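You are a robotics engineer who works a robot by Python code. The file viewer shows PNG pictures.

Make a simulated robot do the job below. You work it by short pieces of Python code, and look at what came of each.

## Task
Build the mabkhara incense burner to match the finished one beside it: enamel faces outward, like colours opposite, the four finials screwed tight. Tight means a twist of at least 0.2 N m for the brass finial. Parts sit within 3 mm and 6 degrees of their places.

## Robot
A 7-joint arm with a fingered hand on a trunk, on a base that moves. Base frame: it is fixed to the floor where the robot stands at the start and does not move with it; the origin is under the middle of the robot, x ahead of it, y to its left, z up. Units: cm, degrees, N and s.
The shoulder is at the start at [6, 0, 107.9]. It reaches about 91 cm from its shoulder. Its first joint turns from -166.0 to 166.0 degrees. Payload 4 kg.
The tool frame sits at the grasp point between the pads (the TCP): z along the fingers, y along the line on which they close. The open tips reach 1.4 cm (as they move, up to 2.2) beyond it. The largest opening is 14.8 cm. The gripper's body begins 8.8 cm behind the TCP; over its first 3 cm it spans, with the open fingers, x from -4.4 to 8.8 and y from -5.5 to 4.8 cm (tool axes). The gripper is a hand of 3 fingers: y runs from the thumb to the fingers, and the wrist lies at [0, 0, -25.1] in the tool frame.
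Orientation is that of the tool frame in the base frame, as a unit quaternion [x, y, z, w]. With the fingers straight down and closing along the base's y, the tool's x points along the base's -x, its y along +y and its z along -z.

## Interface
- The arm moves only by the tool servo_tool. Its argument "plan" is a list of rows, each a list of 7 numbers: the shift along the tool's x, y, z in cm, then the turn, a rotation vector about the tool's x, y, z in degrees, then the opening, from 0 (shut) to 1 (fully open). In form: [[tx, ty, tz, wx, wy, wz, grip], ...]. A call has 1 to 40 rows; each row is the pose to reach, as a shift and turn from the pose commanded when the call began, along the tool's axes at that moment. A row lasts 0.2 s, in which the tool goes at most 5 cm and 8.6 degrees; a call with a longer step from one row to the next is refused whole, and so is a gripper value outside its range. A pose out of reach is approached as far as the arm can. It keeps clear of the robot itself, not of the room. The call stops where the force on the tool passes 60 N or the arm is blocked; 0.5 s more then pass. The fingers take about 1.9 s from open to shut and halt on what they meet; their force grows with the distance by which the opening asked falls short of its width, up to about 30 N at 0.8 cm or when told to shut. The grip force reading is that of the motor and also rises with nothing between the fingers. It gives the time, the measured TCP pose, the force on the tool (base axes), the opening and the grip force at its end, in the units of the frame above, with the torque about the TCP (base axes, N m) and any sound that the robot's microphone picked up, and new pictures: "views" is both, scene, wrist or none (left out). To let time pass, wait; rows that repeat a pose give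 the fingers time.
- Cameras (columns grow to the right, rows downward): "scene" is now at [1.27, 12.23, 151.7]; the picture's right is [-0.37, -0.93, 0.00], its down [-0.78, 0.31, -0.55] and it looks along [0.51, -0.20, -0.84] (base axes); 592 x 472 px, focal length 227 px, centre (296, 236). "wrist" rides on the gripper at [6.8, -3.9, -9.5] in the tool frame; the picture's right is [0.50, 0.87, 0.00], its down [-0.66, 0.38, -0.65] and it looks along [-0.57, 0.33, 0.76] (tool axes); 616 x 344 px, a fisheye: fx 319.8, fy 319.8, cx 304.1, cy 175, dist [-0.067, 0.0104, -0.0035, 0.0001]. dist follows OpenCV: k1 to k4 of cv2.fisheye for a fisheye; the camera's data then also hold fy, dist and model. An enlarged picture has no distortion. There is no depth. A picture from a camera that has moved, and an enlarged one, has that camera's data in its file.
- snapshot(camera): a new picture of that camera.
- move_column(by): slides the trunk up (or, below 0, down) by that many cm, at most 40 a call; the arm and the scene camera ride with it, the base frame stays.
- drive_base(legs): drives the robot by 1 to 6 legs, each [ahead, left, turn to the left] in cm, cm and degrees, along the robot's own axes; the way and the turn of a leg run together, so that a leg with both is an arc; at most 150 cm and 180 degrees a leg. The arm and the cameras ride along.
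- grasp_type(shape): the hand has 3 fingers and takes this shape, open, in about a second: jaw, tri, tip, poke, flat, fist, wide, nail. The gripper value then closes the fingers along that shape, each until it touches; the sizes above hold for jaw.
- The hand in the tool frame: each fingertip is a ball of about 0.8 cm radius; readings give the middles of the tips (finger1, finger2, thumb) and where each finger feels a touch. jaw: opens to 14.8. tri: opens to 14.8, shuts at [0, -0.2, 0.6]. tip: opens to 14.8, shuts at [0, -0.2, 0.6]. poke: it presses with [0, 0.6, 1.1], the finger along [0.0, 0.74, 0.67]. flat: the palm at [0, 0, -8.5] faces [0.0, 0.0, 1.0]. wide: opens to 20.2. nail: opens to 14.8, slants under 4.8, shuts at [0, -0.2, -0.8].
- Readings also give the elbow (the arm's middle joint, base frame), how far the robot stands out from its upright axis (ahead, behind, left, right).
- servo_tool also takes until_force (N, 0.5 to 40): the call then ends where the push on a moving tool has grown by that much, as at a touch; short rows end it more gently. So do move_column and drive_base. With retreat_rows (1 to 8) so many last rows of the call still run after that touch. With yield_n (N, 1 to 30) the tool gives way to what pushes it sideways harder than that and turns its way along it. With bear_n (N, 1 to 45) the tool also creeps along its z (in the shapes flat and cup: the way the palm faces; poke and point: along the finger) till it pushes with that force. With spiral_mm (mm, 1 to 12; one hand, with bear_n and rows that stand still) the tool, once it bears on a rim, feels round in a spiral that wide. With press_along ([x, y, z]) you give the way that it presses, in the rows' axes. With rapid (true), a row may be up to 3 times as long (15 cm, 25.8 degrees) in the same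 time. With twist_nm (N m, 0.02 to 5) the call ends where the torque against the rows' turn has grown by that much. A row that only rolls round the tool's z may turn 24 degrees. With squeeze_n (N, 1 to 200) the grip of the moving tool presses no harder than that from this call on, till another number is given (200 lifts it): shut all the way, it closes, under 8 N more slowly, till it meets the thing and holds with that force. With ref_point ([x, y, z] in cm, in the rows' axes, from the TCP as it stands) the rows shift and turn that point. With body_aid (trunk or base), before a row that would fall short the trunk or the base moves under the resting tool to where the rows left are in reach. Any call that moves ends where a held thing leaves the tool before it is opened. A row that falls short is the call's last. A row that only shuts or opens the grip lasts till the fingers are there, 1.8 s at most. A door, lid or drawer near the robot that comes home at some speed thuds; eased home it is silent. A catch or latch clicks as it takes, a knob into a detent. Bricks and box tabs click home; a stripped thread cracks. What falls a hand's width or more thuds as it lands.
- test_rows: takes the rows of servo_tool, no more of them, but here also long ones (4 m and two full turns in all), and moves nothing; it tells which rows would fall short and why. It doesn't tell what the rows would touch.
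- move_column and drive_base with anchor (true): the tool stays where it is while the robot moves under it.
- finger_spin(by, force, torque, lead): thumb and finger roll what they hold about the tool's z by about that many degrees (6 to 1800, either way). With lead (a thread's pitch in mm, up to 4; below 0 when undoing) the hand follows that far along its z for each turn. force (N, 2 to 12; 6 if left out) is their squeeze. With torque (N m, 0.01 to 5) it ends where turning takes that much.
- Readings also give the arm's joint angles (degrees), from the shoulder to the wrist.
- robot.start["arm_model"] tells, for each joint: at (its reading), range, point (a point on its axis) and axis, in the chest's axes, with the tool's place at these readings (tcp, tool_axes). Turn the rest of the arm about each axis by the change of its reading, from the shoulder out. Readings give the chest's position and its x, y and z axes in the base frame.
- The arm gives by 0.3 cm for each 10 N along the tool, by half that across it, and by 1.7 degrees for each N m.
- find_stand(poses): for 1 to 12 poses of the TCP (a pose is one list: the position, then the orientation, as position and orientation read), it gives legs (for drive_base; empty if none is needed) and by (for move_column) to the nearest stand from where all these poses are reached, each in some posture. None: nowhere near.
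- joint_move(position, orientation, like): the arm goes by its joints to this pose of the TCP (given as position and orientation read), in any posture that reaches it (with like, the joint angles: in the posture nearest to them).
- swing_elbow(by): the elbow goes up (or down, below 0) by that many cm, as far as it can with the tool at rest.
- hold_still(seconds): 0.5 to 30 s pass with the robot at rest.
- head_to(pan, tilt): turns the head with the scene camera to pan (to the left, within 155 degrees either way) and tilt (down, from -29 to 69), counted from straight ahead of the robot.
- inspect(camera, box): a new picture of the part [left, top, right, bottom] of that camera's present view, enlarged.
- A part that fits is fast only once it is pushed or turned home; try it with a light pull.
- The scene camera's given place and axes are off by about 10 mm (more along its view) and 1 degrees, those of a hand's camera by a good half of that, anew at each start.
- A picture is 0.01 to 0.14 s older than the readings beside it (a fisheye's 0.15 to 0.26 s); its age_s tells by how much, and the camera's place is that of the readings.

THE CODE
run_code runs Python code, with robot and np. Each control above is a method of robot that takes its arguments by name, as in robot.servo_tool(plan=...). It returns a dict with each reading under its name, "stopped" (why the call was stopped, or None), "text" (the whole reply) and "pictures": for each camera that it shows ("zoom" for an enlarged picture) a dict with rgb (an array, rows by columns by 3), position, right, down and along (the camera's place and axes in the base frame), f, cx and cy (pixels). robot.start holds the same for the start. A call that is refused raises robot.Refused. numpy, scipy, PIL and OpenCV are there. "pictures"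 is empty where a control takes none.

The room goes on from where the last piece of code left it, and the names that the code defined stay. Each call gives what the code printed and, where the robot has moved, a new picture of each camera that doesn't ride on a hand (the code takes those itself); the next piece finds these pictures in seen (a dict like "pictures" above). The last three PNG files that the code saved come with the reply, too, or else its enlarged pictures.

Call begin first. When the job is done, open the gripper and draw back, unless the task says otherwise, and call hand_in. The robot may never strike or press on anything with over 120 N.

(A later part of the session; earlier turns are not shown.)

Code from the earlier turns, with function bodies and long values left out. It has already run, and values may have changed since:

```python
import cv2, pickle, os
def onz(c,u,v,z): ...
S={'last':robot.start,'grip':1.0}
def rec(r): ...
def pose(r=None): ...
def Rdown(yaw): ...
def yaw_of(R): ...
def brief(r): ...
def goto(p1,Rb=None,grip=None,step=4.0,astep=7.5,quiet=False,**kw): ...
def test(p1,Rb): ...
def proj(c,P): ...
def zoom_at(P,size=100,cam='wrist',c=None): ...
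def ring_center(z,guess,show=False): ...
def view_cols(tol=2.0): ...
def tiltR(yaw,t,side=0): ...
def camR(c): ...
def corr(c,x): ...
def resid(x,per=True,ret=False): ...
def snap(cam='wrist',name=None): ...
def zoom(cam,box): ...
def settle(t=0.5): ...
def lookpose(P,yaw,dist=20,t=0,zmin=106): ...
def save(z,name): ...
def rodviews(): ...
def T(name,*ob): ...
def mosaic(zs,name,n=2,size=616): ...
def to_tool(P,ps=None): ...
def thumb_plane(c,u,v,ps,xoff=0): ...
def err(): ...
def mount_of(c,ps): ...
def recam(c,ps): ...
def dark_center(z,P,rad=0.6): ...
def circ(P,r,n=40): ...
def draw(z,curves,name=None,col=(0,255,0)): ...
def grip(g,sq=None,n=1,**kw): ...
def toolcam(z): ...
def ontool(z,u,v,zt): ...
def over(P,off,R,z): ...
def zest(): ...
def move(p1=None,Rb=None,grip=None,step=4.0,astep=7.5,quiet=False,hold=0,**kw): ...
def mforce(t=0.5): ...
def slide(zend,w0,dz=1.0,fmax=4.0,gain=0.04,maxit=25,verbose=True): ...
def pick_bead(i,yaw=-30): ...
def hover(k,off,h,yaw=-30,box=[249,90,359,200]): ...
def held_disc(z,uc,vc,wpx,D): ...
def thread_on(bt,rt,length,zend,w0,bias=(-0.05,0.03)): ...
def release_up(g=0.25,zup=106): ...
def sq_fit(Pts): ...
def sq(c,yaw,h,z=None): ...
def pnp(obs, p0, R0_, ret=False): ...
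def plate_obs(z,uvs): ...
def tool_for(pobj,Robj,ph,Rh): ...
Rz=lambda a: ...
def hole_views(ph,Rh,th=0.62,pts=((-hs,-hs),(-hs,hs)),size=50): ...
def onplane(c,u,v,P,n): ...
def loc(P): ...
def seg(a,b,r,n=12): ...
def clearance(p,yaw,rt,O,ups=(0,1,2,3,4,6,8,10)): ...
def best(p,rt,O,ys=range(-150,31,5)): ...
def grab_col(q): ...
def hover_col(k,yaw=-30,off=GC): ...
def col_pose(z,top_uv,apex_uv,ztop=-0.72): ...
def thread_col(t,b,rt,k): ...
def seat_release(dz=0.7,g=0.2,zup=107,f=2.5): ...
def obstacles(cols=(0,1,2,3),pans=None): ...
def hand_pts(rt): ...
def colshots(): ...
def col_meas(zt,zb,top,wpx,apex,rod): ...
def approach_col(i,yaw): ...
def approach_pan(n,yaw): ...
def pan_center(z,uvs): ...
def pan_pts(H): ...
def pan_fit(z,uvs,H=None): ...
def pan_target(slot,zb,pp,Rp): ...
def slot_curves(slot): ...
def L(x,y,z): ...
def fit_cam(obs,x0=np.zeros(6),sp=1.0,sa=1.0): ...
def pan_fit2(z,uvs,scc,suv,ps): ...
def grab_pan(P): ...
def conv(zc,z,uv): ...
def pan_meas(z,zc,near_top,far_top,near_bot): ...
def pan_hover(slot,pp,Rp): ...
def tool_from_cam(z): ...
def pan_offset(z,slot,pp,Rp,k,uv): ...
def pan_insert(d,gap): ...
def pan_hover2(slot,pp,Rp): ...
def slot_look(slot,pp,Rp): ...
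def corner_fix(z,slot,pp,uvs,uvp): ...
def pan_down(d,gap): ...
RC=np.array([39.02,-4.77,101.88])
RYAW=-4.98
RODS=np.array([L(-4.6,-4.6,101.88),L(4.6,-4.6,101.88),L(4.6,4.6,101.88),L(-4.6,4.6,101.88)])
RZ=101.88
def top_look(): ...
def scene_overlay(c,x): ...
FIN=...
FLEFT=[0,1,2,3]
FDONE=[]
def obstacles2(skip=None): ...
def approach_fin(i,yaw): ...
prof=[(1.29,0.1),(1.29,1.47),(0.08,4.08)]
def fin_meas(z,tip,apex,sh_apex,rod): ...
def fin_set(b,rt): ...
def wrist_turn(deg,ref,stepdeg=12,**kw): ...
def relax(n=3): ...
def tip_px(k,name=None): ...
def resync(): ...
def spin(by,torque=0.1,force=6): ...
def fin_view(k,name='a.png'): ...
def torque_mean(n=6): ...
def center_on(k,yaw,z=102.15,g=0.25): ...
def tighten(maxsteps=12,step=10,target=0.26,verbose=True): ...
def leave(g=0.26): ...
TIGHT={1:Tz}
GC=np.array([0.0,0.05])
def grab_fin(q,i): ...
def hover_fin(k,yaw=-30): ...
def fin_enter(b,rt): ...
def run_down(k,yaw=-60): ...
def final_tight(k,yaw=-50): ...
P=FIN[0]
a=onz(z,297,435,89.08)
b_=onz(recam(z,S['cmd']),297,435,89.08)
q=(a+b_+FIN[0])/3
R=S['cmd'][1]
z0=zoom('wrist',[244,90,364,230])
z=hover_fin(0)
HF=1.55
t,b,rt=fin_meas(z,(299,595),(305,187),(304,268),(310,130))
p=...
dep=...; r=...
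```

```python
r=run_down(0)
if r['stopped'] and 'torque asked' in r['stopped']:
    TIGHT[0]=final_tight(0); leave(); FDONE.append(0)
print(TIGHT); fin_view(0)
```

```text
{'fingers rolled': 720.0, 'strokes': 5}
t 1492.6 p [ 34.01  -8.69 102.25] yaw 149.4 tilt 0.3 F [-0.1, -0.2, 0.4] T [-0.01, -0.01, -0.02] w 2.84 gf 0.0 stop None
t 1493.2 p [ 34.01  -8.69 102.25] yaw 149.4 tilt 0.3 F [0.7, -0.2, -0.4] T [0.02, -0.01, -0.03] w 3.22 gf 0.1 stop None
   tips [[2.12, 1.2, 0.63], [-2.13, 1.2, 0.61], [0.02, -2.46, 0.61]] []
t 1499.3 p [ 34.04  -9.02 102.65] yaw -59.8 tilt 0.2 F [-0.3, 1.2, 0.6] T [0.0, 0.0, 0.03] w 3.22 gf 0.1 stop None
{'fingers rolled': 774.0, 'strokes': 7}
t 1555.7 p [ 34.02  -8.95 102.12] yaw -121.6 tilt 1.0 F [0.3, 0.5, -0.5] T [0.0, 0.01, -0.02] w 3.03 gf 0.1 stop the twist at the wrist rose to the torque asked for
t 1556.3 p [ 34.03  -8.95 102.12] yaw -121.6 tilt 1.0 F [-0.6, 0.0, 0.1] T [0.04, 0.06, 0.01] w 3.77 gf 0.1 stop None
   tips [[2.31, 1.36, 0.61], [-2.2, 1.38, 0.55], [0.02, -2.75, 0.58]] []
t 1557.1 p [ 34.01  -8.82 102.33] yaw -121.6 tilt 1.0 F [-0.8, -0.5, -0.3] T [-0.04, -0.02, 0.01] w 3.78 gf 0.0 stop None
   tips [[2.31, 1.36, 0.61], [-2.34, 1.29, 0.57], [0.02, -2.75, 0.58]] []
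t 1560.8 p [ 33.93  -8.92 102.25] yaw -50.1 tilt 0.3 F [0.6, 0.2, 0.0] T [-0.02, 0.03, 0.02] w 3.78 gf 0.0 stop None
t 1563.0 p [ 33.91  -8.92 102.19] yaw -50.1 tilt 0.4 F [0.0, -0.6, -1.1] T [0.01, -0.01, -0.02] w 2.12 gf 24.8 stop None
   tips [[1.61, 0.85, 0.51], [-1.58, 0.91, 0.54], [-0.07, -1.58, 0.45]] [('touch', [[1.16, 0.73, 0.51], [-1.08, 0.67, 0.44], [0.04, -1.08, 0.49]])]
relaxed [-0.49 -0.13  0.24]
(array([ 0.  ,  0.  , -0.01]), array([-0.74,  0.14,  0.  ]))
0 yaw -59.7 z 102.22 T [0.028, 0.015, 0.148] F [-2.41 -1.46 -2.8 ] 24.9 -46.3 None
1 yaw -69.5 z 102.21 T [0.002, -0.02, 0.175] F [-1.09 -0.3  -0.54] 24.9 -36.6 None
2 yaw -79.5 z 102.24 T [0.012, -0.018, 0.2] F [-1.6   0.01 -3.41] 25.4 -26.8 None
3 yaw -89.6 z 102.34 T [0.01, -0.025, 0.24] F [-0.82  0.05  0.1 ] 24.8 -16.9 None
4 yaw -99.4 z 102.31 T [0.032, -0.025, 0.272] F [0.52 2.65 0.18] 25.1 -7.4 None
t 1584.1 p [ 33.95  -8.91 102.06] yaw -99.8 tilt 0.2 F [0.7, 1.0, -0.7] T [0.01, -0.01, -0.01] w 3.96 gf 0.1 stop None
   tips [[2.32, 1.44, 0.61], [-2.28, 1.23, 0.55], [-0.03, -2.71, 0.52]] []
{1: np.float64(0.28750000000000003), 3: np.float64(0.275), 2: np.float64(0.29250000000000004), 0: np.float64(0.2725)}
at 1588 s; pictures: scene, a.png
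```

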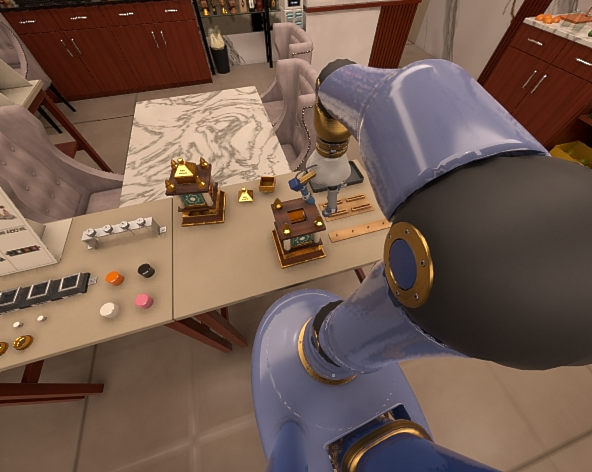

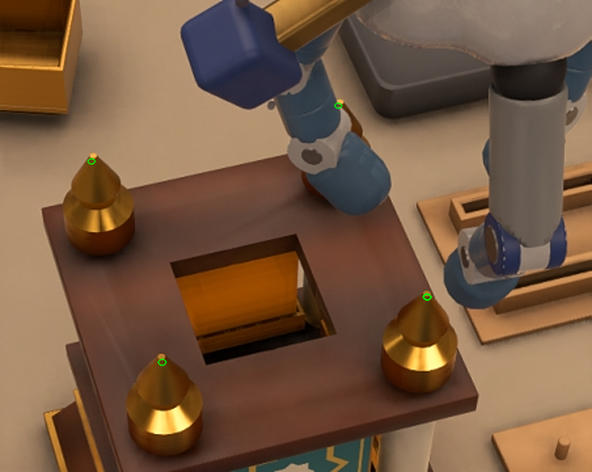

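```python
def recheck(k,yaw=-60):
    move([*RODS[k][:2],110],Rdown(yaw),grip=0.26,quiet=True); move([*RODS[k][:2],106.5],quiet=True); r=move([*RODS[k][:2],102.6],step=0.8,until_force=3,quiet=True); assert not r['stopped']
    move([*RODS[k][:2],102.3],quiet=True,until_force=3); grip(0,sq=25,n=4); relax(); T0=torque_mean(3)[0][2]; out=[round(T0,3)]
    for i in range(10):
        pc,Rc=S['cmd']; move(pc,Rc*Rz(3),quiet=True,astep=1.5); Tm,Fm=torque_mean(4); out.append(round(float(Tm[2]),3))
        if Tm[2]>0.245: break
    print('finial',k,out); leave()
for k in (1,2,3): recheck(k)
```

```text
t 1594.3 p [ 43.16  -9.64 102.12] yaw -59.7 tilt 0.3 F [0.0, -0.3, 0.4] T [-0.05, 0.0, -0.02] w 2.31 gf 17.4 stop None
   tips [[1.54, 0.89, 0.48], [-1.61, 0.81, 0.5], [0.0, -1.83, 0.54]] [('touch', [[1.1, 0.65, 0.39], [-1.08, 0.6, 0.57], [-0.02, -1.33, 0.49]])]
relaxed [0.38 0.16 0.08]
finial 1 [np.float64(-0.01), 0.018, 0.11, 0.245, 0.26]
t 1608.7 p [ 43.29  -9.5  102.23] yaw -72.0 tilt 0.1 F [1.1, 0.3, 0.2] T [-0.01, -0.03, -0.01] w 3.96 gf 0.1 stop None
   tips [[2.31, 1.24, 0.46], [-2.23, 1.3, 0.62], [0.02, -2.68, 0.51]] []
t 1618.3 p [ 43.96  -0.52 102.3 ] yaw -59.6 tilt 0.3 F [0.1, -0.7, 0.5] T [-0.03, 0.01, 0.02] w 2.27 gf 17.9 stop None
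   tips [[1.6, 0.85, 0.56], [-1.55, 0.8, 0.59], [0.01, -1.76, 0.54]] [('touch', [[1.04, 0.63, 0.49], [-1.15, 0.73, 0.64], [0.0, -1.18, 0.5]])]
relaxed [-0.12 -0.74 -0.22]
finial 2 [np.float64(-0.003), -0.013, 0.017, 0.098, 0.182, 0.225, 0.292]
t 1639.4 p [ 44.01  -0.47 102.33] yaw -78.0 tilt 0.2 F [-0.6, 0.9, 0.2] T [0.02, -0.06, -0.02] w 3.82 gf 0.0 stop None
   tips [[2.27, 1.25, 0.59], [-2.45, 1.35, 0.61], [0.02, -2.69, 0.59]] []
t 1649.9 p [ 34.74   0.18 102.29] yaw -59.7 tilt 0.2 F [-0.4, -1.6, 0.5] T [0.0, -0.02, 0.08] w 2.21 gf 18.0 stop None
   tips [[1.72, 0.87, 0.5], [-1.61, 0.9, 0.45], [-0.07, -1.62, 0.49]] [('touch', [[1.16, 0.8, 0.47], [-1.02, 0.68, 0.52], [0.05, -1.06, 0.5]])]
relaxed [-0.1   1.86  0.22]
finial 3 [np.float64(0.047), 0.07, 0.13, 0.125, -0.065, -0.138, -0.017, 0.083, 0.175, 0.195, 0.21]
t 1685.6 p [ 34.63   0.33 102.36] yaw -89.8 tilt 0.1 F [-1.0, -0.4, -0.4] T [0.03, -0.01, 0.0] w 3.88 gf 0.0 stop None
   tips [[2.42, 1.43, 0.61], [-2.37, 1.42, 0.6], [0.02, -2.7, 0.57]] []
at 1690 s; pictures: scene
```

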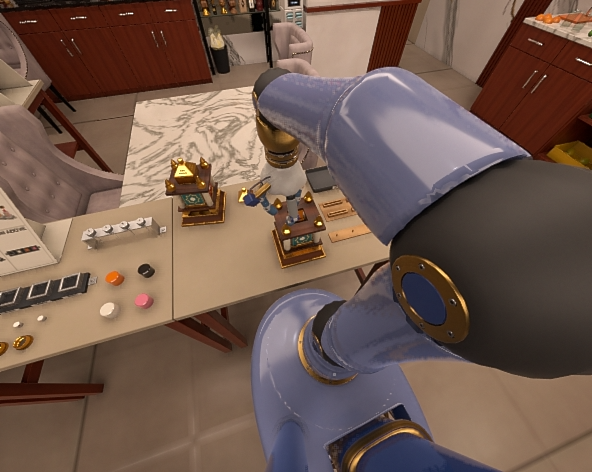

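```python
k=3
move([*RODS[k][:2],110],Rdown(-50),grip=0.26,quiet=True); move([*RODS[k][:2],106.5],quiet=True); r=move([*RODS[k][:2],102.6],step=0.8,until_force=3,quiet=True); assert not r['stopped']
move([*RODS[k][:2],102.3],quiet=True,until_force=3); grip(0,sq=25,n=4); print(torque_mean(2),S['last']['fingertips'])
Tz=tighten(maxsteps=14,step=7,target=0.28); print(Tz,S['last']['fingertips'])
```

```text
t 1696.4 p [ 34.9    0.28 102.28] yaw -50.2 tilt 0.0 F [-1.8, 1.3, 0.8] T [0.08, 0.02, -0.03] w 2.12 gf 25.3 stop None
   tips [[1.66, 0.95, 0.63], [-1.48, 0.93, 0.5], [0.05, -1.61, 0.53]] [('touch', [[1.2, 0.7, 0.57], [-1.1, 0.65, 0.44], [-0.1, -1.06, 0.51]])]
(array([ 0.04,  0.01, -0.04]), array([-2.1 ,  0.73,  0.07])) [[1.66, 0.95, 0.63], [-1.48, 0.93, 0.5], [0.05, -1.61, 0.53]]
0 yaw -56.7 z 102.28 T [0.035, -0.005, 0.075] F [ 0.93 -3.21  0.18] 24.7 -32.3 None
1 yaw -63.2 z 102.27 T [0.048, -0.02, 0.198] F [ 0.26  3.03 -0.13] 24.7 -25.8 None
2 yaw -70.2 z 102.33 T [0.022, 0.02, 0.227] F [-0.24 -0.04 -2.88] 25.0 -19.0 None
3 yaw -77.3 z 102.43 T [0.022, 0.0, 0.232] F [ 1.83 -1.25 -0.05] 25.2 -11.2 None
4 yaw -84.3 z 102.44 T [0.015, 0.002, 0.272] F [-0.62 -0.14 -0.17] 25.5 -4.6 None
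5 yaw -91.3 z 102.45 T [0.035, 0.002, 0.293] F [-0.69  0.43 -0.28] 24.8 1.9 None
0.29250000000000004 [[1.58, 0.96, 0.69], [-1.5, 0.88, 0.57], [-0.05, -1.55, 0.46]]
at 1718 s; pictures: scene
```

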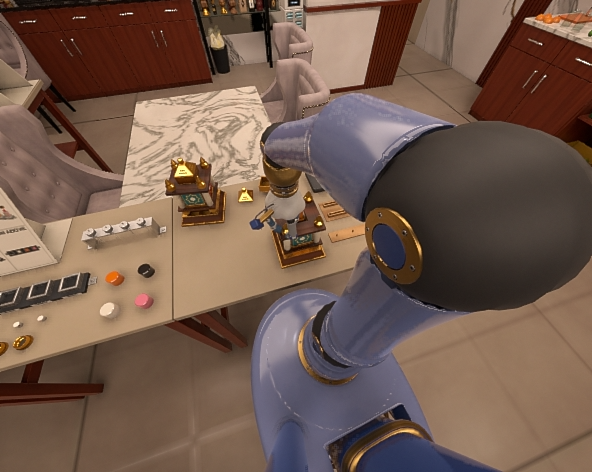

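```python
leave()
def recheck2(k,yaw=-55):
    move([*RODS[k][:2],110],Rdown(yaw),grip=0.26,quiet=True); move([*RODS[k][:2],106.5],quiet=True); r=move([*RODS[k][:2],102.6],step=0.8,until_force=3,quiet=True); assert not r['stopped']
    move([*RODS[k][:2],102.3],quiet=True,until_force=3)
    r=rec(robot.servo_tool(plan=[[0,0,0,0,0,0,0]]*4,squeeze_n=25)); S['grip']=0; out=[(0,r['torque'][2])]; a=0
    for st in (6,4,4,4,4,4,4,4,4,4,4):
        pc,Rc=S['cmd']; r=move(pc,Rc*Rz(st),quiet=True,astep=2); a+=st; Ts=[r['torque'][2]]+[settle(0.5)['torque'][2] for _ in range(2)]; out.append((a,round(float(np.mean(Ts)),3)))
        if np.mean(Ts)>0.275: break
    print('finial',k,out); r=rec(robot.servo_tool(plan=[[0,0,0,0,0,0,0.26]])); S['grip']=0.26
    p=S['cmd'][0].copy(); p[2]=110; move(p,step=1.5,until_force=4,quiet=True)
for k in (0,1,2,3): recheck2(k)
```

```text
t 1719.7 p [ 34.82   0.3  102.44] yaw -91.8 tilt 0.2 F [-0.3, -0.1, 0.6] T [-0.02, 0.0, 0.05] w 3.78 gf 0.1 stop None
   tips [[2.35, 1.31, 0.53], [-2.32, 1.44, 0.67], [-0.04, -2.72, 0.55]] []
finial 0 [(0, -0.09), (6, 0.05), (10, 0.123), (14, 0.243), (18, 0.26), (22, 0.23), (26, 0.273), (30, 0.29)]
finial 1 [(0, 0.0), (6, -0.007), (10, 0.103), (14, 0.223), (18, 0.26), (22, 0.273), (26, 0.293)]
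finial 2 [(0, 0.06), (6, 0.13), (10, 0.133), (14, 0.203), (18, 0.197), (22, 0.153), (26, 0.183), (30, 0.277)]
finial 3 [(0, 0.01), (6, 0.09), (10, 0.233), (14, 0.303)]
at 1819 s; pictures: scene
```

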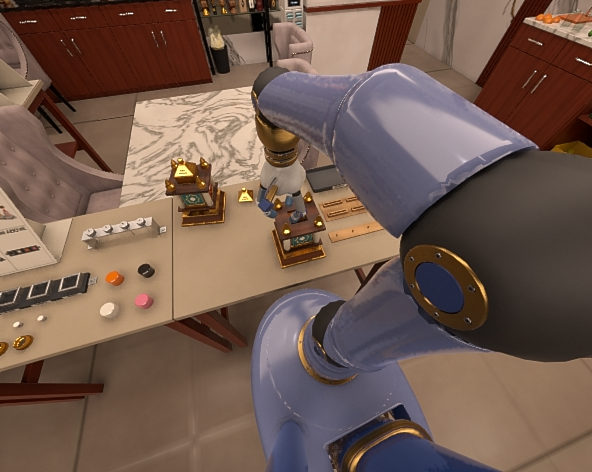

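```python
move([45,0,111],Rdown(-40),quiet=True); grip(0.7)
p,R=lookpose([65,1,87],-35,26,t=15,zmin=103); print(p,test(p,R)[:150]); move([p[0],p[1],111],Rdown(-35),quiet=True); move(p,R,until_force=4); move(p+[0.1,0,0],quiet=True); settle()
G1=zoom_at([65,1,87],220); save(G1,'a.png')
p,R=lookpose([65,1,87],30,28,t=-15,zmin=99); print(p,test(p,R)[:150]); move([p[0]+3,p[1],110],Rdown(30),quiet=True); move(p,R,until_force=4); move(p+[0.1,0,0],quiet=True); settle()
G2=zoom_at([65,1,87],170); save(G2,'b.png'); print(S['last']['joint angles'])
```

```text
t 1821.5 p [ 44.95   0.05 111.05] yaw -40.0 tilt 0.1 F [0.1, -0.7, -0.2] T [0.0, 0.02, 0.01] w 10.14 gf 0.1 stop None
   tips [[5.19, 3.02, 0.62], [-5.21, 3.02, 0.6], [-0.05, -5.92, 0.58]] []
[ 56.92   1.66 103.  ] every row is in reach
fingertips at the last pose, as now bent (base frame): [[54.3, 7.2, 103.2], [62.6, 1.3, 100.8], [53.5, -3.1, 103.2]]
t 1826.5 p [ 57.03   2.2  102.98] yaw -33.9 tilt 14.8 F [0.6, 0.1, 0.0] T [-0.01, -0.02, -0.02] w 10.15 gf 0.1 stop None
[ 55.91 -14.84  99.  ] every row is in reach
fingertips at the last pose, as now bent (base frame): [[49.9, -14.8, 97.6], [58.8, -9.9, 99.9], [58.9, -20.1, 97.5]]
t 1834.7 p [ 55.9  -14.63  99.07] yaw 30.8 tilt 14.8 F [-0.8, 0.1, -0.6] T [-0.01, 0.03, 0.0] w 10.15 gf 0.1 stop None
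[28.2, 31.4, 6.9, 85.9, 12.6, 61.6, -148.1]
at 1836 s; pictures: scene, a.png, b.png
```

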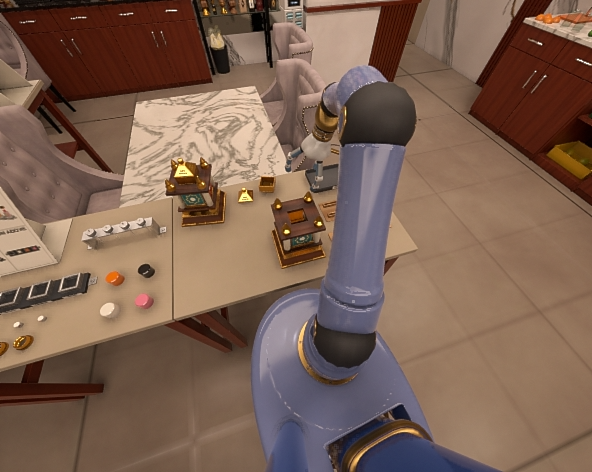

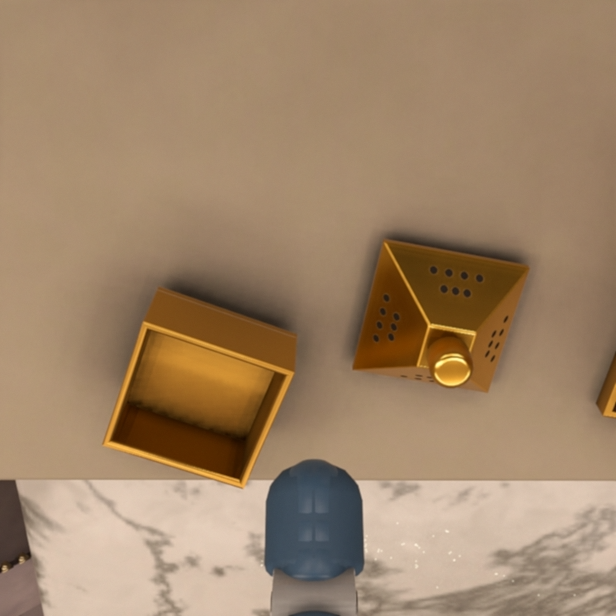

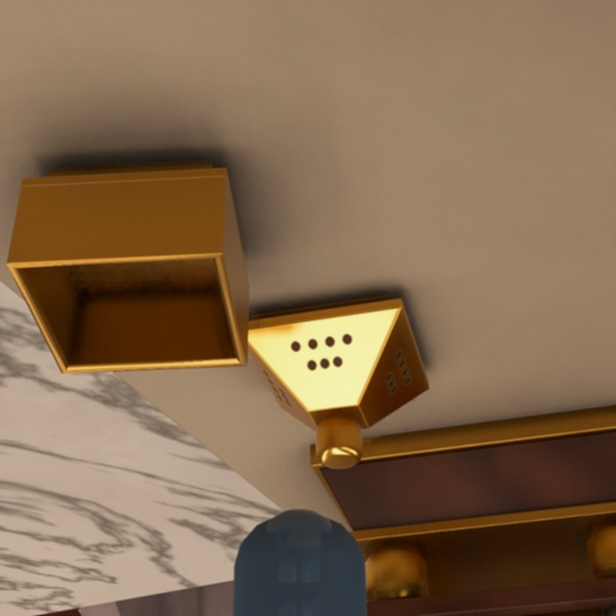

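```python
BW=np.array([T('NR',(G1,(143,322)),(G2,(223,253))),T('FR',(G1,(103,444)),(G2,(8,264))),T('FL',(G1,(243,487)),(G2,(62,372))),T('NL',(G1,(294,372)),(G2,(247,364)))])
BC,BYAW=sq_fit(BW); print(BC,BYAW,np.linalg.norm(BW-np.roll(BW,1,0),axis=1))
T('body bottom NR',(G1,(160,289)),(G2,(227,168)))
Rb=Rz(BYAW)
print('foot',[Rb.inv().apply(onz(G2,*uv,85.0)-BC) for uv in ((212,163),(47,172))])
print('wall',np.linalg.norm(onz(G1,143,322,BC[2])-onz(G1,149,330,BC[2])))
LN=T('lid NR',(G1,(386,240)),(G2,(401,301))); LL=T('lid NL',(G1,(529,266)),(G2,(429,387))); KN=T('knob',(G1,(452,372)),(G2,(340,458))); T('neck NR',(G1,(430,325)),(G2,(360,406)))
LID=np.array([onz(G1,*uv,LN[2]) for uv in ((386,240),(352,368),(488,391),(529,266))]); LC,LYAW=sq_fit(LID); print(LC,LYAW,np.linalg.norm(LID-np.roll(LID,1,0),axis=1))
print('knob dia',np.linalg.norm(onz(G1,431,366,KN[2]-0.3)-onz(G1,473,366,KN[2]-0.3)))
c=snap(); mosaic([zoom_at(BC-[0,0,1.5],70,c=c),zoom_at(LC+[0,0,1.5],60,c=c)],'a.png')
```

```text
NR [64.16 -4.86 88.98] [0.01, 0.01]
FR [69.34 -7.4  88.96] [0.06, 0.06]
FL [71.88 -2.28 88.95] [0.07, 0.07]
NL [66.71  0.29 88.95] [0.04, 0.04]
[68.02 -3.56 88.96] -26.326781023858874 [5.75 5.77 5.72 5.76]
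body bottom NR [64.23 -4.82 85.97] [0.02, 0.02]
foot [array([-2.28, -1.97, -3.96]), array([ 2.63, -1.94, -3.96])]
wall 0.3714195740422954
lid NR [63.11  4.08 85.65] [0.03, 0.03]
lid NL [64.6   9.52 85.87] [0.06, 0.06]
knob [66.63  5.97 89.82] [0.01, 0.01]
neck NR [65.47  5.38 88.39] [0.03, 0.03]
[66.65  6.02 85.65] -15.980325651106838 [5.7  5.82 5.84 5.82]
knob dia 1.5028924331315823
at 1836 s; pictures: a.png
```

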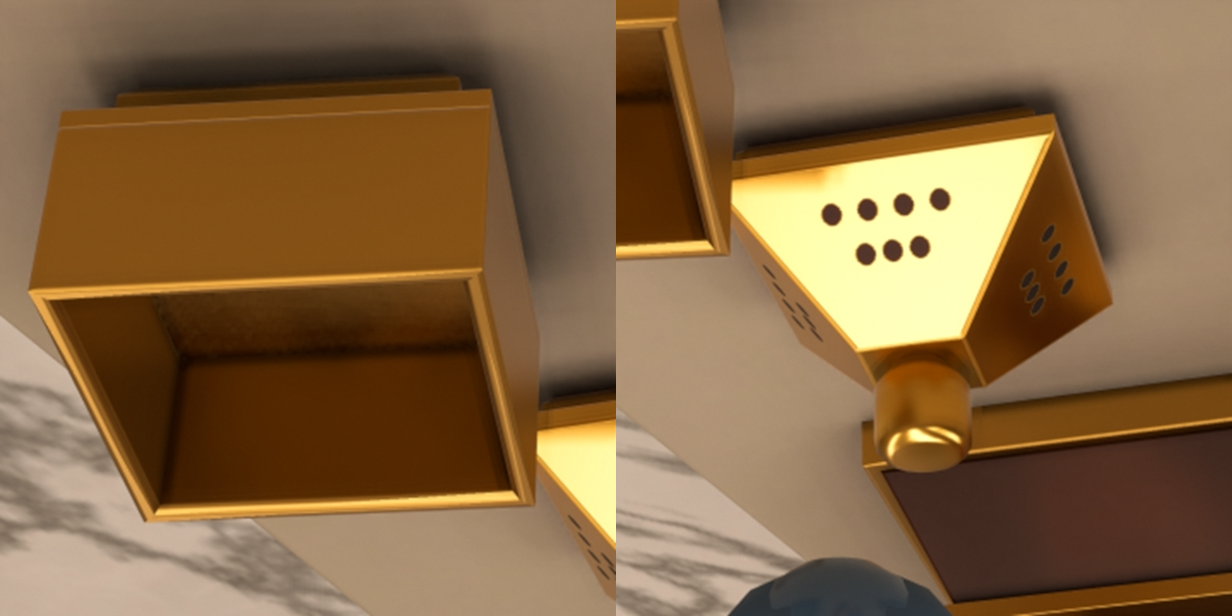

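```python
move([58,-13,111],Rdown(10),quiet=True); move([42,-5,113],Rdown(-35),quiet=True)
p,R=lookpose([RC[0],RC[1],100.5],-35,24,t=20,zmin=112); move(p,R); move(p+[0.1,0,0],quiet=True); settle()
K3=zoom_at([RC[0],RC[1],101.5],240); save(K3,'a.png')
move([50,-4,113],Rdown(BYAW),quiet=True,grip=0.56); R=Rdown(BYAW); q=over(BC,[0,-0.12],R,112); move(q,quiet=True); grip(0.56); q[2]=93; move(q,quiet=True); q[2]=92; move(q); settle(); print(err(),S['last']['joint angles'])
z=zoom_at(BC-[0,0,1],200); draw(z,[sq(BC,BYAW,2.875)],'b.png')
```

```text
t 1839.8 p [ 34.36  -4.24 112.21] yaw -33.6 tilt 19.8 F [-0.2, -0.1, -0.2] T [-0.02, -0.01, 0.0] w 10.15 gf 0.1 stop None
t 1843.9 p [ 65.35  -3.26 112.21] yaw -26.2 tilt 0.2 F [-0.8, 0.0, -0.1] T [0.0, -0.01, 0.0] w 8.29 gf 0.1 stop None
   tips [[4.37, 2.49, 0.54], [-4.33, 2.45, 0.61], [-0.05, -4.86, 0.58]] []
t 1846.3 p [65.14 -3.26 92.17] yaw -26.2 tilt 0.1 F [-0.4, -0.3, -0.2] T [-0.02, -0.02, -0.01] w 8.31 gf 0.1 stop None
(array([-2.95,  0.18,  0.22]), array([ 0.09, -0.14,  0.09])) [1.4, 49.9, -3.8, 63.6, 3.3, 66.6, -68.9]
at 1847 s; pictures: scene, a.png, b.png
```

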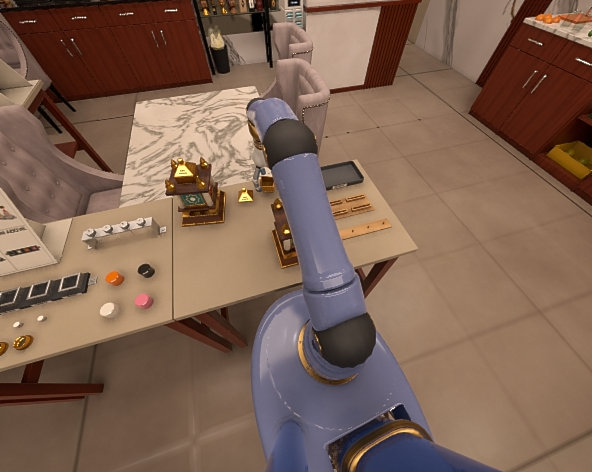

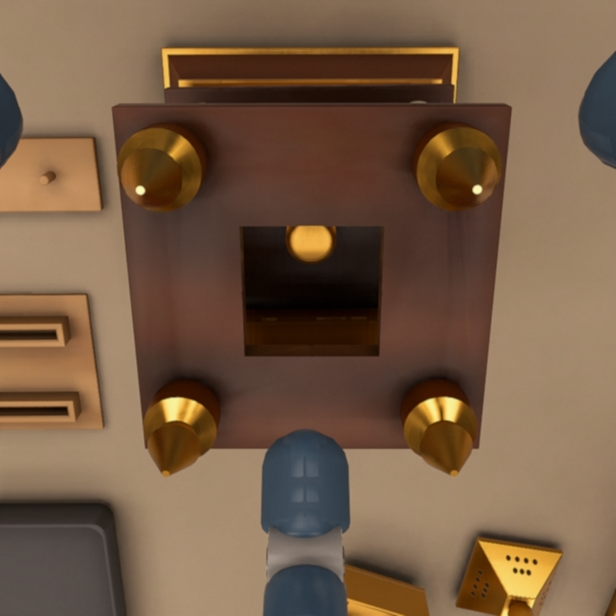

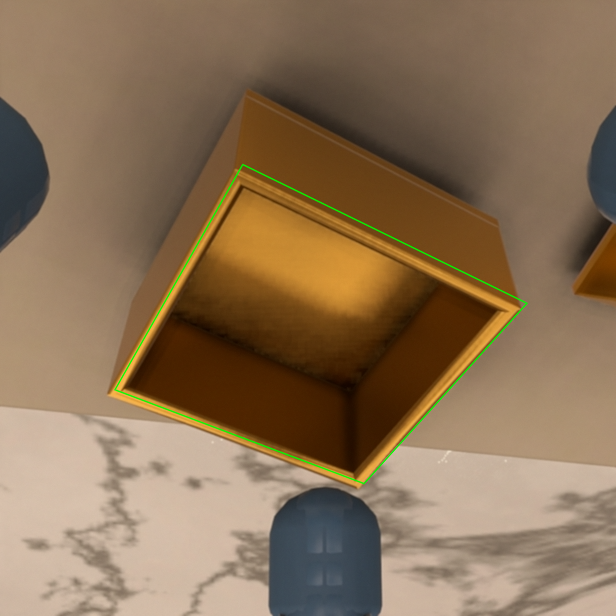

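```python
tips=np.array([onz(K3,*uv,104.7) for uv in ((140,190),(166,474),(454,473),(477,189))]); c_,y_=sq_fit(tips); print('tips',c_,y_,np.linalg.norm(tips-np.roll(tips,1,0),axis=1))
hole=np.array([onz(K3,*uv,100.58) for uv in ((240,227),(244,356),(379,356),(384,227))]); hc,hy=sq_fit(hole); print('hole',hc,hy,np.linalg.norm(hole-np.roll(hole,1,0),axis=1))
pl=np.array([onz(K3,*uv,100.58) for uv in ((112,106),(145,449),(479,449),(511,106))]); print('plate',sq_fit(pl),np.linalg.norm(pl-np.roll(pl,1,0),axis=1))
HC=RC+(hc-c_); HC[2]=100.58; HYAW=RYAW+(hy-y_); print(HC,HYAW)
S['cmd']=(pose()[0].copy(),S['cmd'][1])
bw=np.array([onz(z,*uv,88.96) for uv in ((237,171),(108,394),(360,488),(523,309))]); bc,by=sq_fit(bw); print(bc,by,np.linalg.norm(bw-np.roll(bw,1,0),axis=1))
BC=(BC+bc)/2; R=Rdown(BYAW); q=over(BC,[0,-0.12],R,92); print(test(q,R)[:120], test([q[0],q[1],98],R)[:120]); move(q,step=1.5); settle(); print(err(),S['last']['joint angles'])
z=zoom_at(BC-[0,0,1],220); draw(z,[sq(BC,BYAW,2.875)],'b.png')
```

```text
tips [ 38.98  -4.75 104.7 ] -5.164893110154926 [9.18 9.2  9.16 9.18]
hole [ 39.05  -4.68 100.58] -5.476536034202418 [4.85 4.83 4.87 4.82]
plate (array([ 39.03,  -4.68, 100.58]), np.float64(-5.334599353318783)) [12.65 12.74 12.71 12.72]
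[ 39.09  -4.71 100.58] -5.291642924047492
[68.17 -3.65 88.96] -26.44659048004498 [5.8  5.78 5.83 5.79]
every row is in reach
fingertips at the last pose, as now bent (base frame): [[65.4, 0.7, 91.4], [73.1, -3.1, 91.3], [66 every row is in reach
fingertips at the last pose, as now bent (base frame): [[65.4, 0.8, 97.4], [73.2, -3.1, 97.3], [66
t 1847.9 p [68.27 -3.63 92.15] yaw -26.3 tilt 0.2 F [0.3, 0.4, -0.5] T [-0.03, 0.0, 0.02] w 8.31 gf 0.0 stop None
(array([ 0.16, -0.1 ,  0.17]), array([ 0.11, -0.03, -0.02])) [1.9, 57.6, -3.6, 48.9, 3.3, 73.5, -68.5]
at 1848 s; pictures: scene, b.png
```

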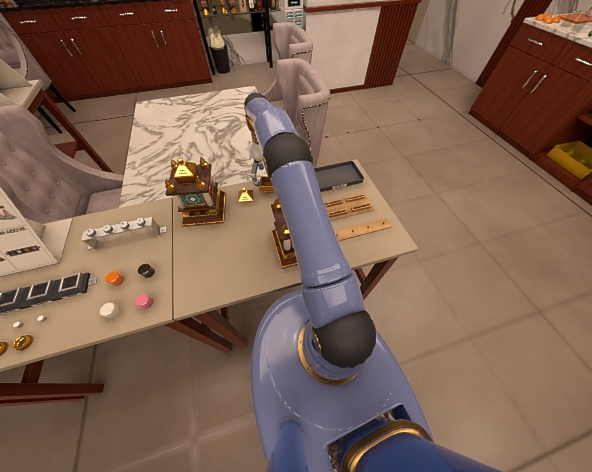

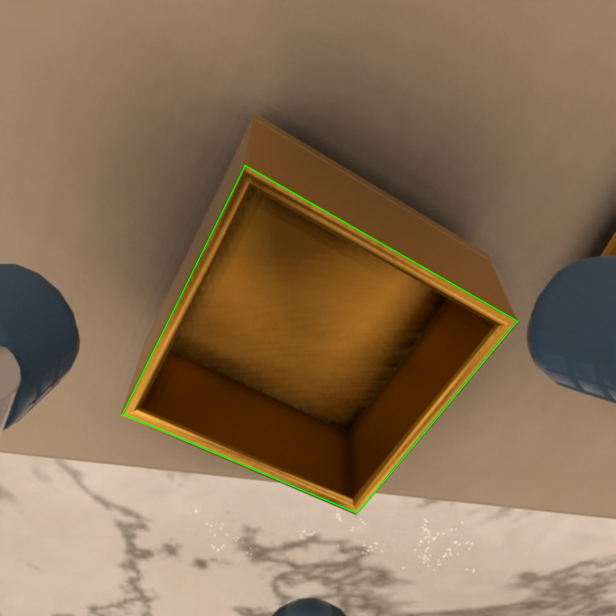

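```python
q=S['cmd'][0].copy(); q[2]=88.65; r=move(q,step=0.6,until_force=3); assert not r['stopped']
grip(0,sq=16,n=5); print(mforce()); za=zoom('wrist',[164,40,444,320])
move(q+[0,0,1.2],step=0.3); print(mforce(2),S['last']['fingertips'],S['last'].get('touch'),S['last']['grip_force']); zb=zoom('wrist',[164,40,444,320]); mosaic([za,zb],'a.png')
```

```text
t 1850.1 p [68.09 -3.52 88.56] yaw -26.3 tilt 0.2 F [-1.2, 0.9, 0.2] T [-0.04, -0.02, 0.03] w 8.31 gf 0.0 stop None
t 1852.5 p [68.1  -3.52 88.57] yaw -26.2 tilt 0.2 F [0.5, 0.8, -0.5] T [0.0, 0.0, 0.01] w 5.84 gf 16.2 stop None
   tips [[3.46, 1.97, 0.49], [-3.4, 1.8, 0.51], [-0.04, -3.17, 0.51]] [('touch', [[2.92, 1.86, 0.55], [-2.89, 1.77, 0.47], [0.09, -2.8, 0.47]])]
[-0.26 -0.1   0.11]
t 1854.4 p [68.05 -3.39 89.88] yaw -26.2 tilt 0.0 F [0.2, 0.5, -1.2] T [-0.01, -0.03, 0.0] w 5.73 gf 15.8 stop None
[-0.08 -0.21 -1.17] [[3.38, 2.0, 0.67], [-3.33, 2.03, 0.45], [0.06, -3.09, 0.52]] [[2.91, 1.97, 0.62], [-2.99, 1.96, 0.45], [0.04, -2.41, 0.41]] 15.7
at 1856 s; pictures: scene, a.png
```

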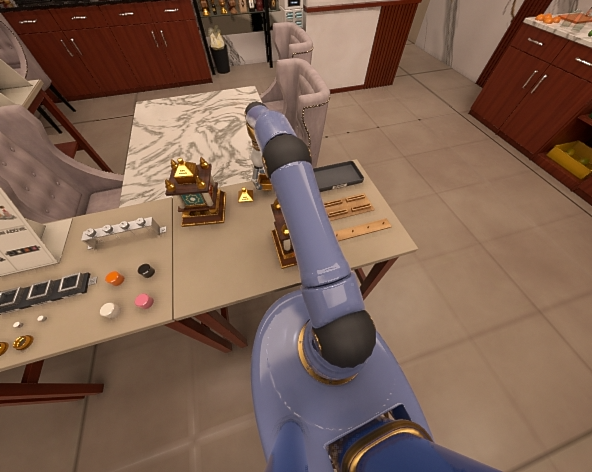

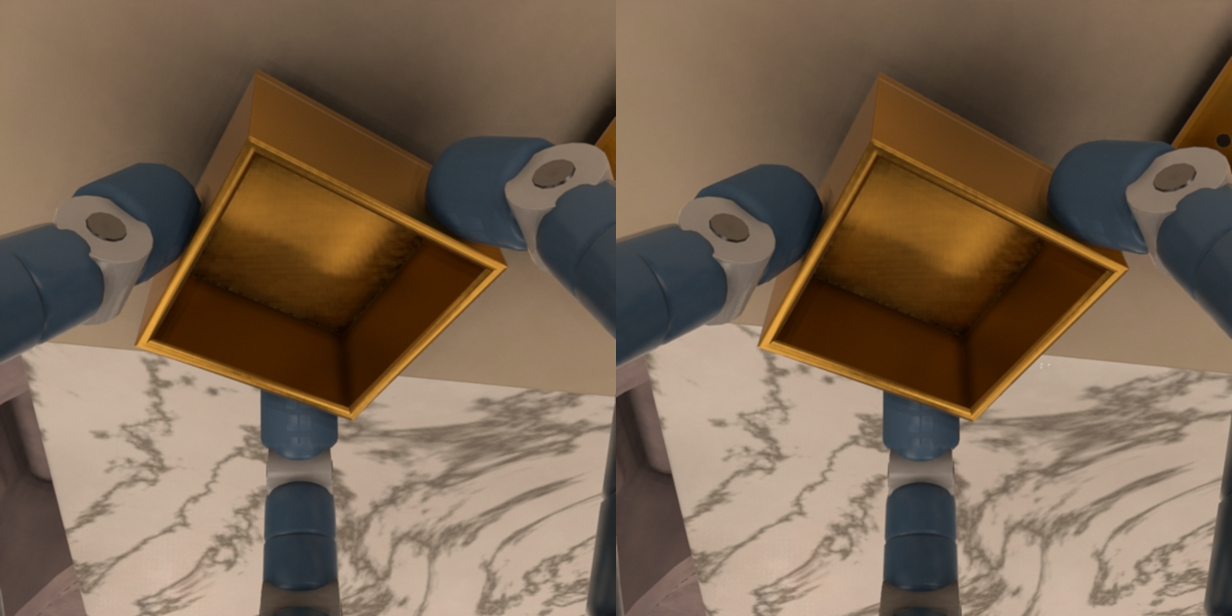

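```python
settle(10); zc=zoom('wrist',[164,40,444,320]); print(S['last']['fingertips'],S['last'].get('touch'),S['last']['grip_force'])
sh=cv2.phaseCorrelate(np.float32(zb['rgb'][100:400,150:480,0]),np.float32(zc['rgb'][100:400,150:480,0])); print(sh)
if np.hypot(*sh[0])<4:
    move([64,-3.6,94],step=1.5,quiet=True); move([57,-4,111.5],Rdown(-15),step=1.8); move([HC[0],HC[1],111.5],Rdown(HYAW),step=1.8); settle(); print(err())
z=zoom('wrist',[164,20,444,300]); mosaic([zc,z],'a.png')
```

```text
[[3.36, 2.15, 0.54], [-3.33, 2.03, 0.45], [0.06, -3.09, 0.52]] [[2.94, 2.16, 0.4], [-2.9, 1.96, 0.56], [0.01, -2.49, 0.45]] 16.3
((-0.06526581934605247, -0.04127432521056562), 0.8754127347027814)
t 1870.4 p [ 57.12  -3.88 111.32] yaw -15.2 tilt 0.2 F [0.4, 0.6, -0.8] T [-0.01, -0.02, 0.0] w 5.63 gf 16.0 stop None
t 1872.8 p [ 39.06  -4.52 111.27] yaw -5.3 tilt 0.2 F [-0.5, 0.9, -1.3] T [0.03, 0.01, 0.02] w 5.63 gf 16.4 stop None
(array([-0.03,  0.21, -0.18]), array([-0.11,  0.01, -0.1 ]))
at 1873 s; pictures: scene, a.png
```

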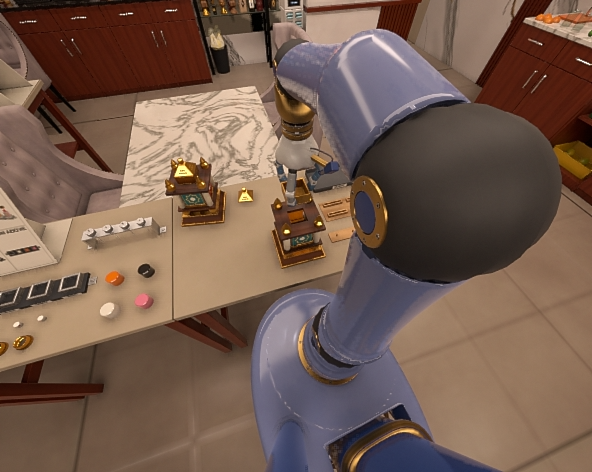

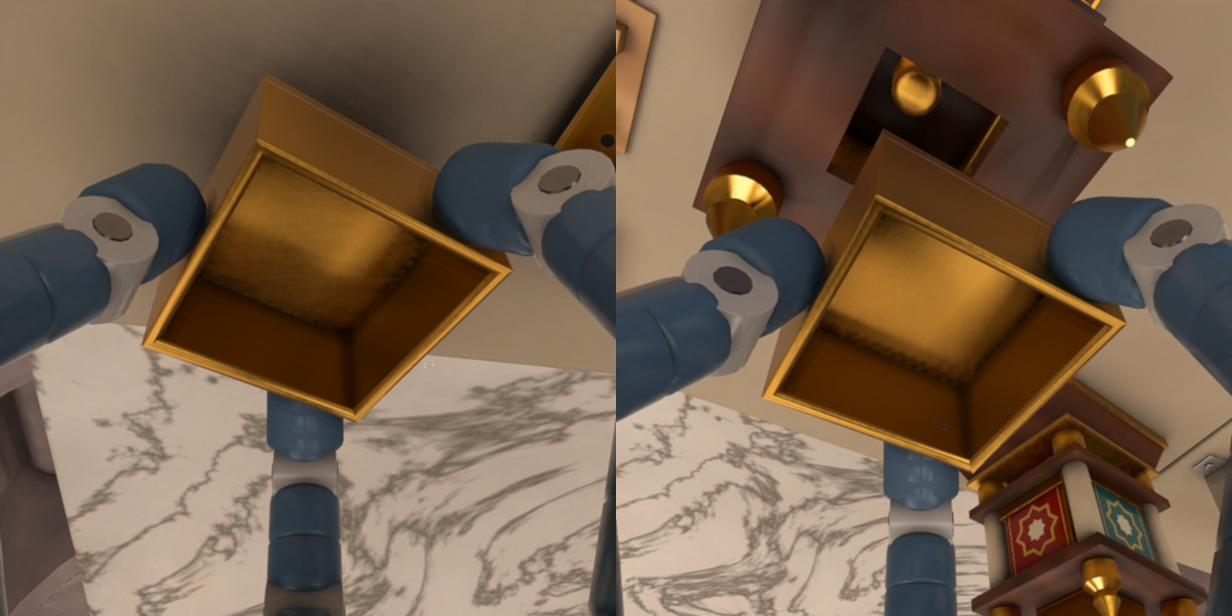

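```python
hb=2.885
def bowl_fit(z,uvs):
    M=[(-hb,-hb,0),(hb,-hb,0),(hb,hb,0),(-hb,hb,0),(-hb,-hb,-2.99)]
    p_,R_=pnp([(toolcam(z),m,uv) for m,uv in zip(M,uvs)],[0,0.3,-0.3],Rdown(0).inv()); print(p_,np.degrees((Rdown(0)*R_).as_rotvec())); return p_,R_
pb,Rbw=bowl_fit(z,[(258,195),(146,398),(356,474),(510,323),(268,128)])
p,R=tool_for([HC[0],HC[1],100.58+3.8+3],Rz(HYAW),pb,Rbw); move(p,R,step=1,until_force=3)
p,R=tool_for([HC[0],HC[1],100.58+3.8+2.2],Rz(HYAW),pb,Rbw); move(p,R,step=0.5,until_force=3); settle(); print(err())
z=zoom('wrist',[164,20,444,300]); im=draw(z,[sq(HC,HYAW,2.425)]); im=draw({**toolcam(z),'rgb':im},[pb+Rbw.apply(sq([0,0,0],0,hb))],col=(255,0,0)); mosaic([im,z],'a.png')
s_=zoom_at([RC[0],RC[1],102.5],50,cam='scene'); save(s_,'b.png')
```

```text
pnp rms 0.87
[ 0.02  0.41 -0.36] [-0.2   0.02 -0.14]
t 1875.4 p [ 39.15  -5.07 107.19] yaw -5.2 tilt 0.3 F [0.1, -0.8, -1.7] T [-0.02, -0.01, -0.01] w 5.63 gf 16.0 stop None
t 1876.2 p [ 38.94  -4.98 106.13] yaw -5.2 tilt 0.3 F [0.7, -0.2, -1.8] T [0.0, -0.05, 0.0] w 5.63 gf 16.2 stop None
(array([-0.13,  0.14, -0.07]), array([-0.08,  0.03, -0.01]))
at 1877 s; pictures: scene, a.png, b.png
```

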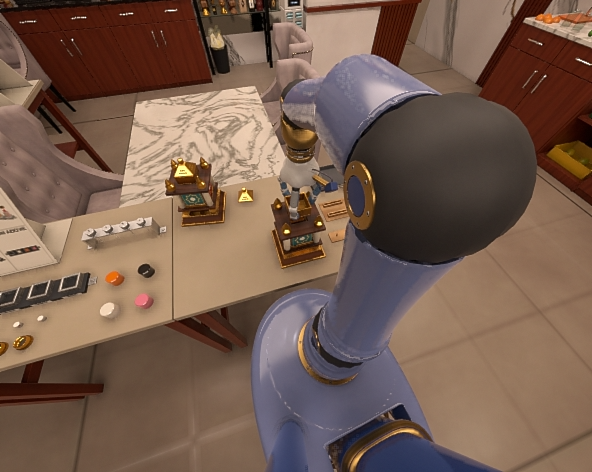

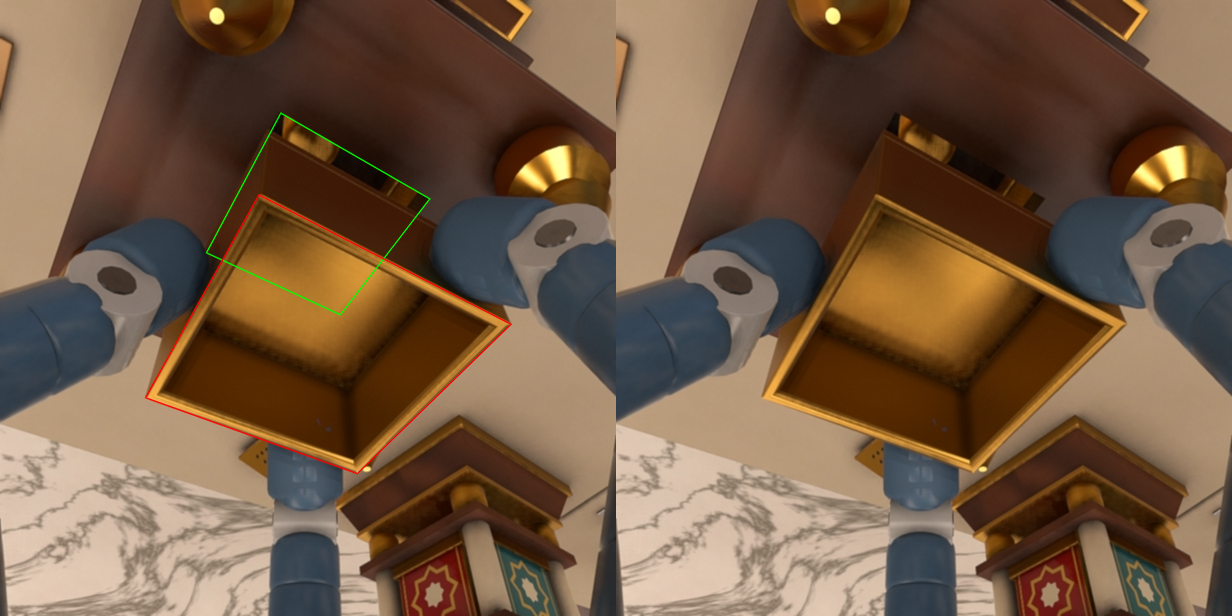

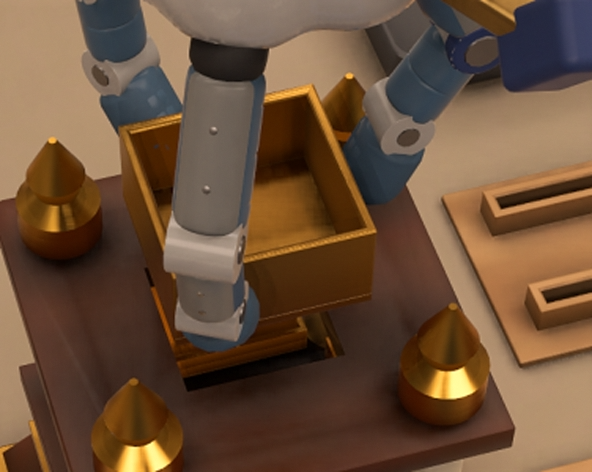

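```python
zt=zest()-100.58; A=ontool(z,281,113,zt); B=ontool(z,429,197,zt); print(A,B,np.linalg.norm(A-B))
ex=np.array([-1,0,0]); hcn=(A+B)/2+ex*2.425; ft=pb+Rbw.apply([0,0,-3.8]); print('hole',hcn,'foot',ft,'angle',np.degrees(np.arctan2((B-A)[0],(B-A)[1])))
d=S['cmd'][1].apply([*(hcn-ft)[:2],0]); d[:2]+=0.3*err()[0][:2]; print(d)
zc_=100.58+ft[2]; p=S['cmd'][0]+d; move([p[0],p[1],zc_+1.0],step=0.5,until_force=3,quiet=True); move([p[0],p[1],zc_+0.4],step=0.3,until_force=3,quiet=True)
r=move([p[0],p[1],zc_-1.3],step=0.1,until_force=3); print('depth',zc_-pose()[0][2],mforce(),S['last']['torque'],S['last'].get('touch'))
save(zoom_at([RC[0],RC[1],102.5],50,cam='scene'),'b.png'); save(zoom('wrist',[164,20,444,300]),'a.png')
```

```text
[ 2.4  -1.98  5.61] [2.42 2.77 5.61] 4.755734495102504
hole [-0.02  0.4   5.61] foot [0.02 0.4  3.44] angle 0.1891917893711961
[-0.    0.03 -0.  ]
t 1881.9 p [ 39.07  -4.95 103.33] yaw -5.0 tilt 0.3 F [-0.6, -1.5, 0.2] T [0.01, -0.01, -0.01] w 5.18 gf 15.6 stop stopped in row 14: the force on the tool changed by as much as was asked; the commanded pose now lies on the row's line, as far along as the tool got
depth 0.6948295655092664 [-0.01 -1.02  0.33] [0.0, 0.06, 0.01] [[2.82, 1.77, 0.59], [-2.9, 1.78, 0.55], [-0.03, -2.34, 0.45]]
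at 1882 s; pictures: scene, b.png, a.png
```

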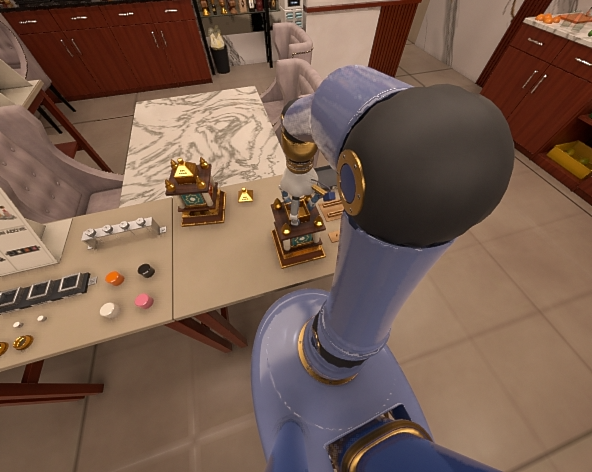

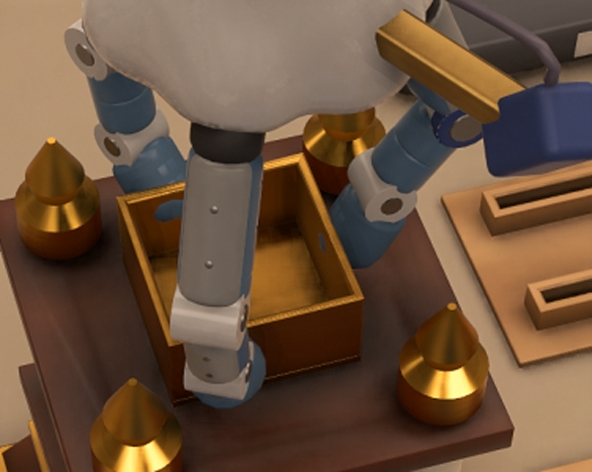

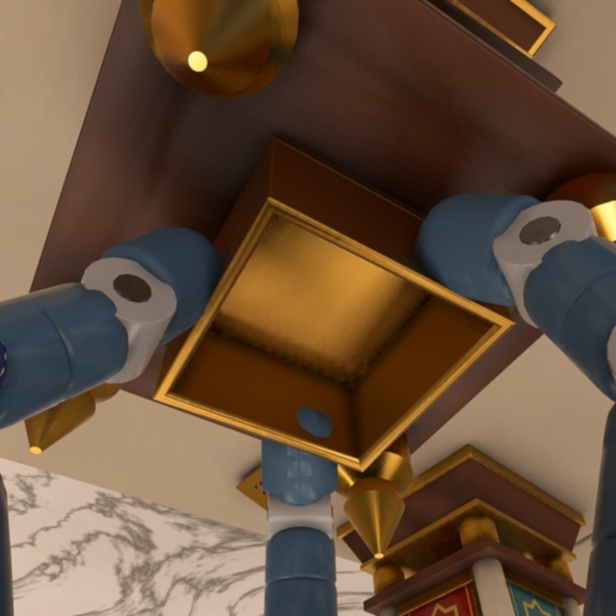

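```python
grip(0.53); print(mforce(),S['last'].get('touch')); p=S['cmd'][0].copy(); p[2]=112; r=move(p,step=1.2,until_force=3)
p,R=lookpose([RC[0],RC[1],102.5],-35,24,t=20,zmin=113); move(p,R,grip=0.7); move(p+[0.1,0,0],quiet=True); settle()
K4=zoom_at([RC[0],RC[1],102.5],240); save(K4,'a.png')
```

```text
t 1883.8 p [ 39.24  -4.98 103.25] yaw -5.2 tilt 0.1 F [-0.2, -0.3, -0.6] T [-0.02, 0.02, -0.01] w 7.96 gf 0.0 stop None
   tips [[4.22, 2.36, 0.64], [-4.2, 2.34, 0.62], [0.0, -4.7, 0.59]] []
[ 0.12  0.05 -0.05] None
t 1888.2 p [ 39.2   -4.99 111.91] yaw -5.2 tilt 0.1 F [0.3, 0.4, 0.2] T [0.0, 0.01, -0.02] w 7.84 gf 0.1 stop None
t 1889.6 p [ 34.68  -4.43 113.16] yaw -33.5 tilt 19.8 F [0.2, 0.0, -0.2] T [0.0, -0.01, 0.0] w 10.14 gf 0.1 stop None
at 1891 s; pictures: scene, a.png
```

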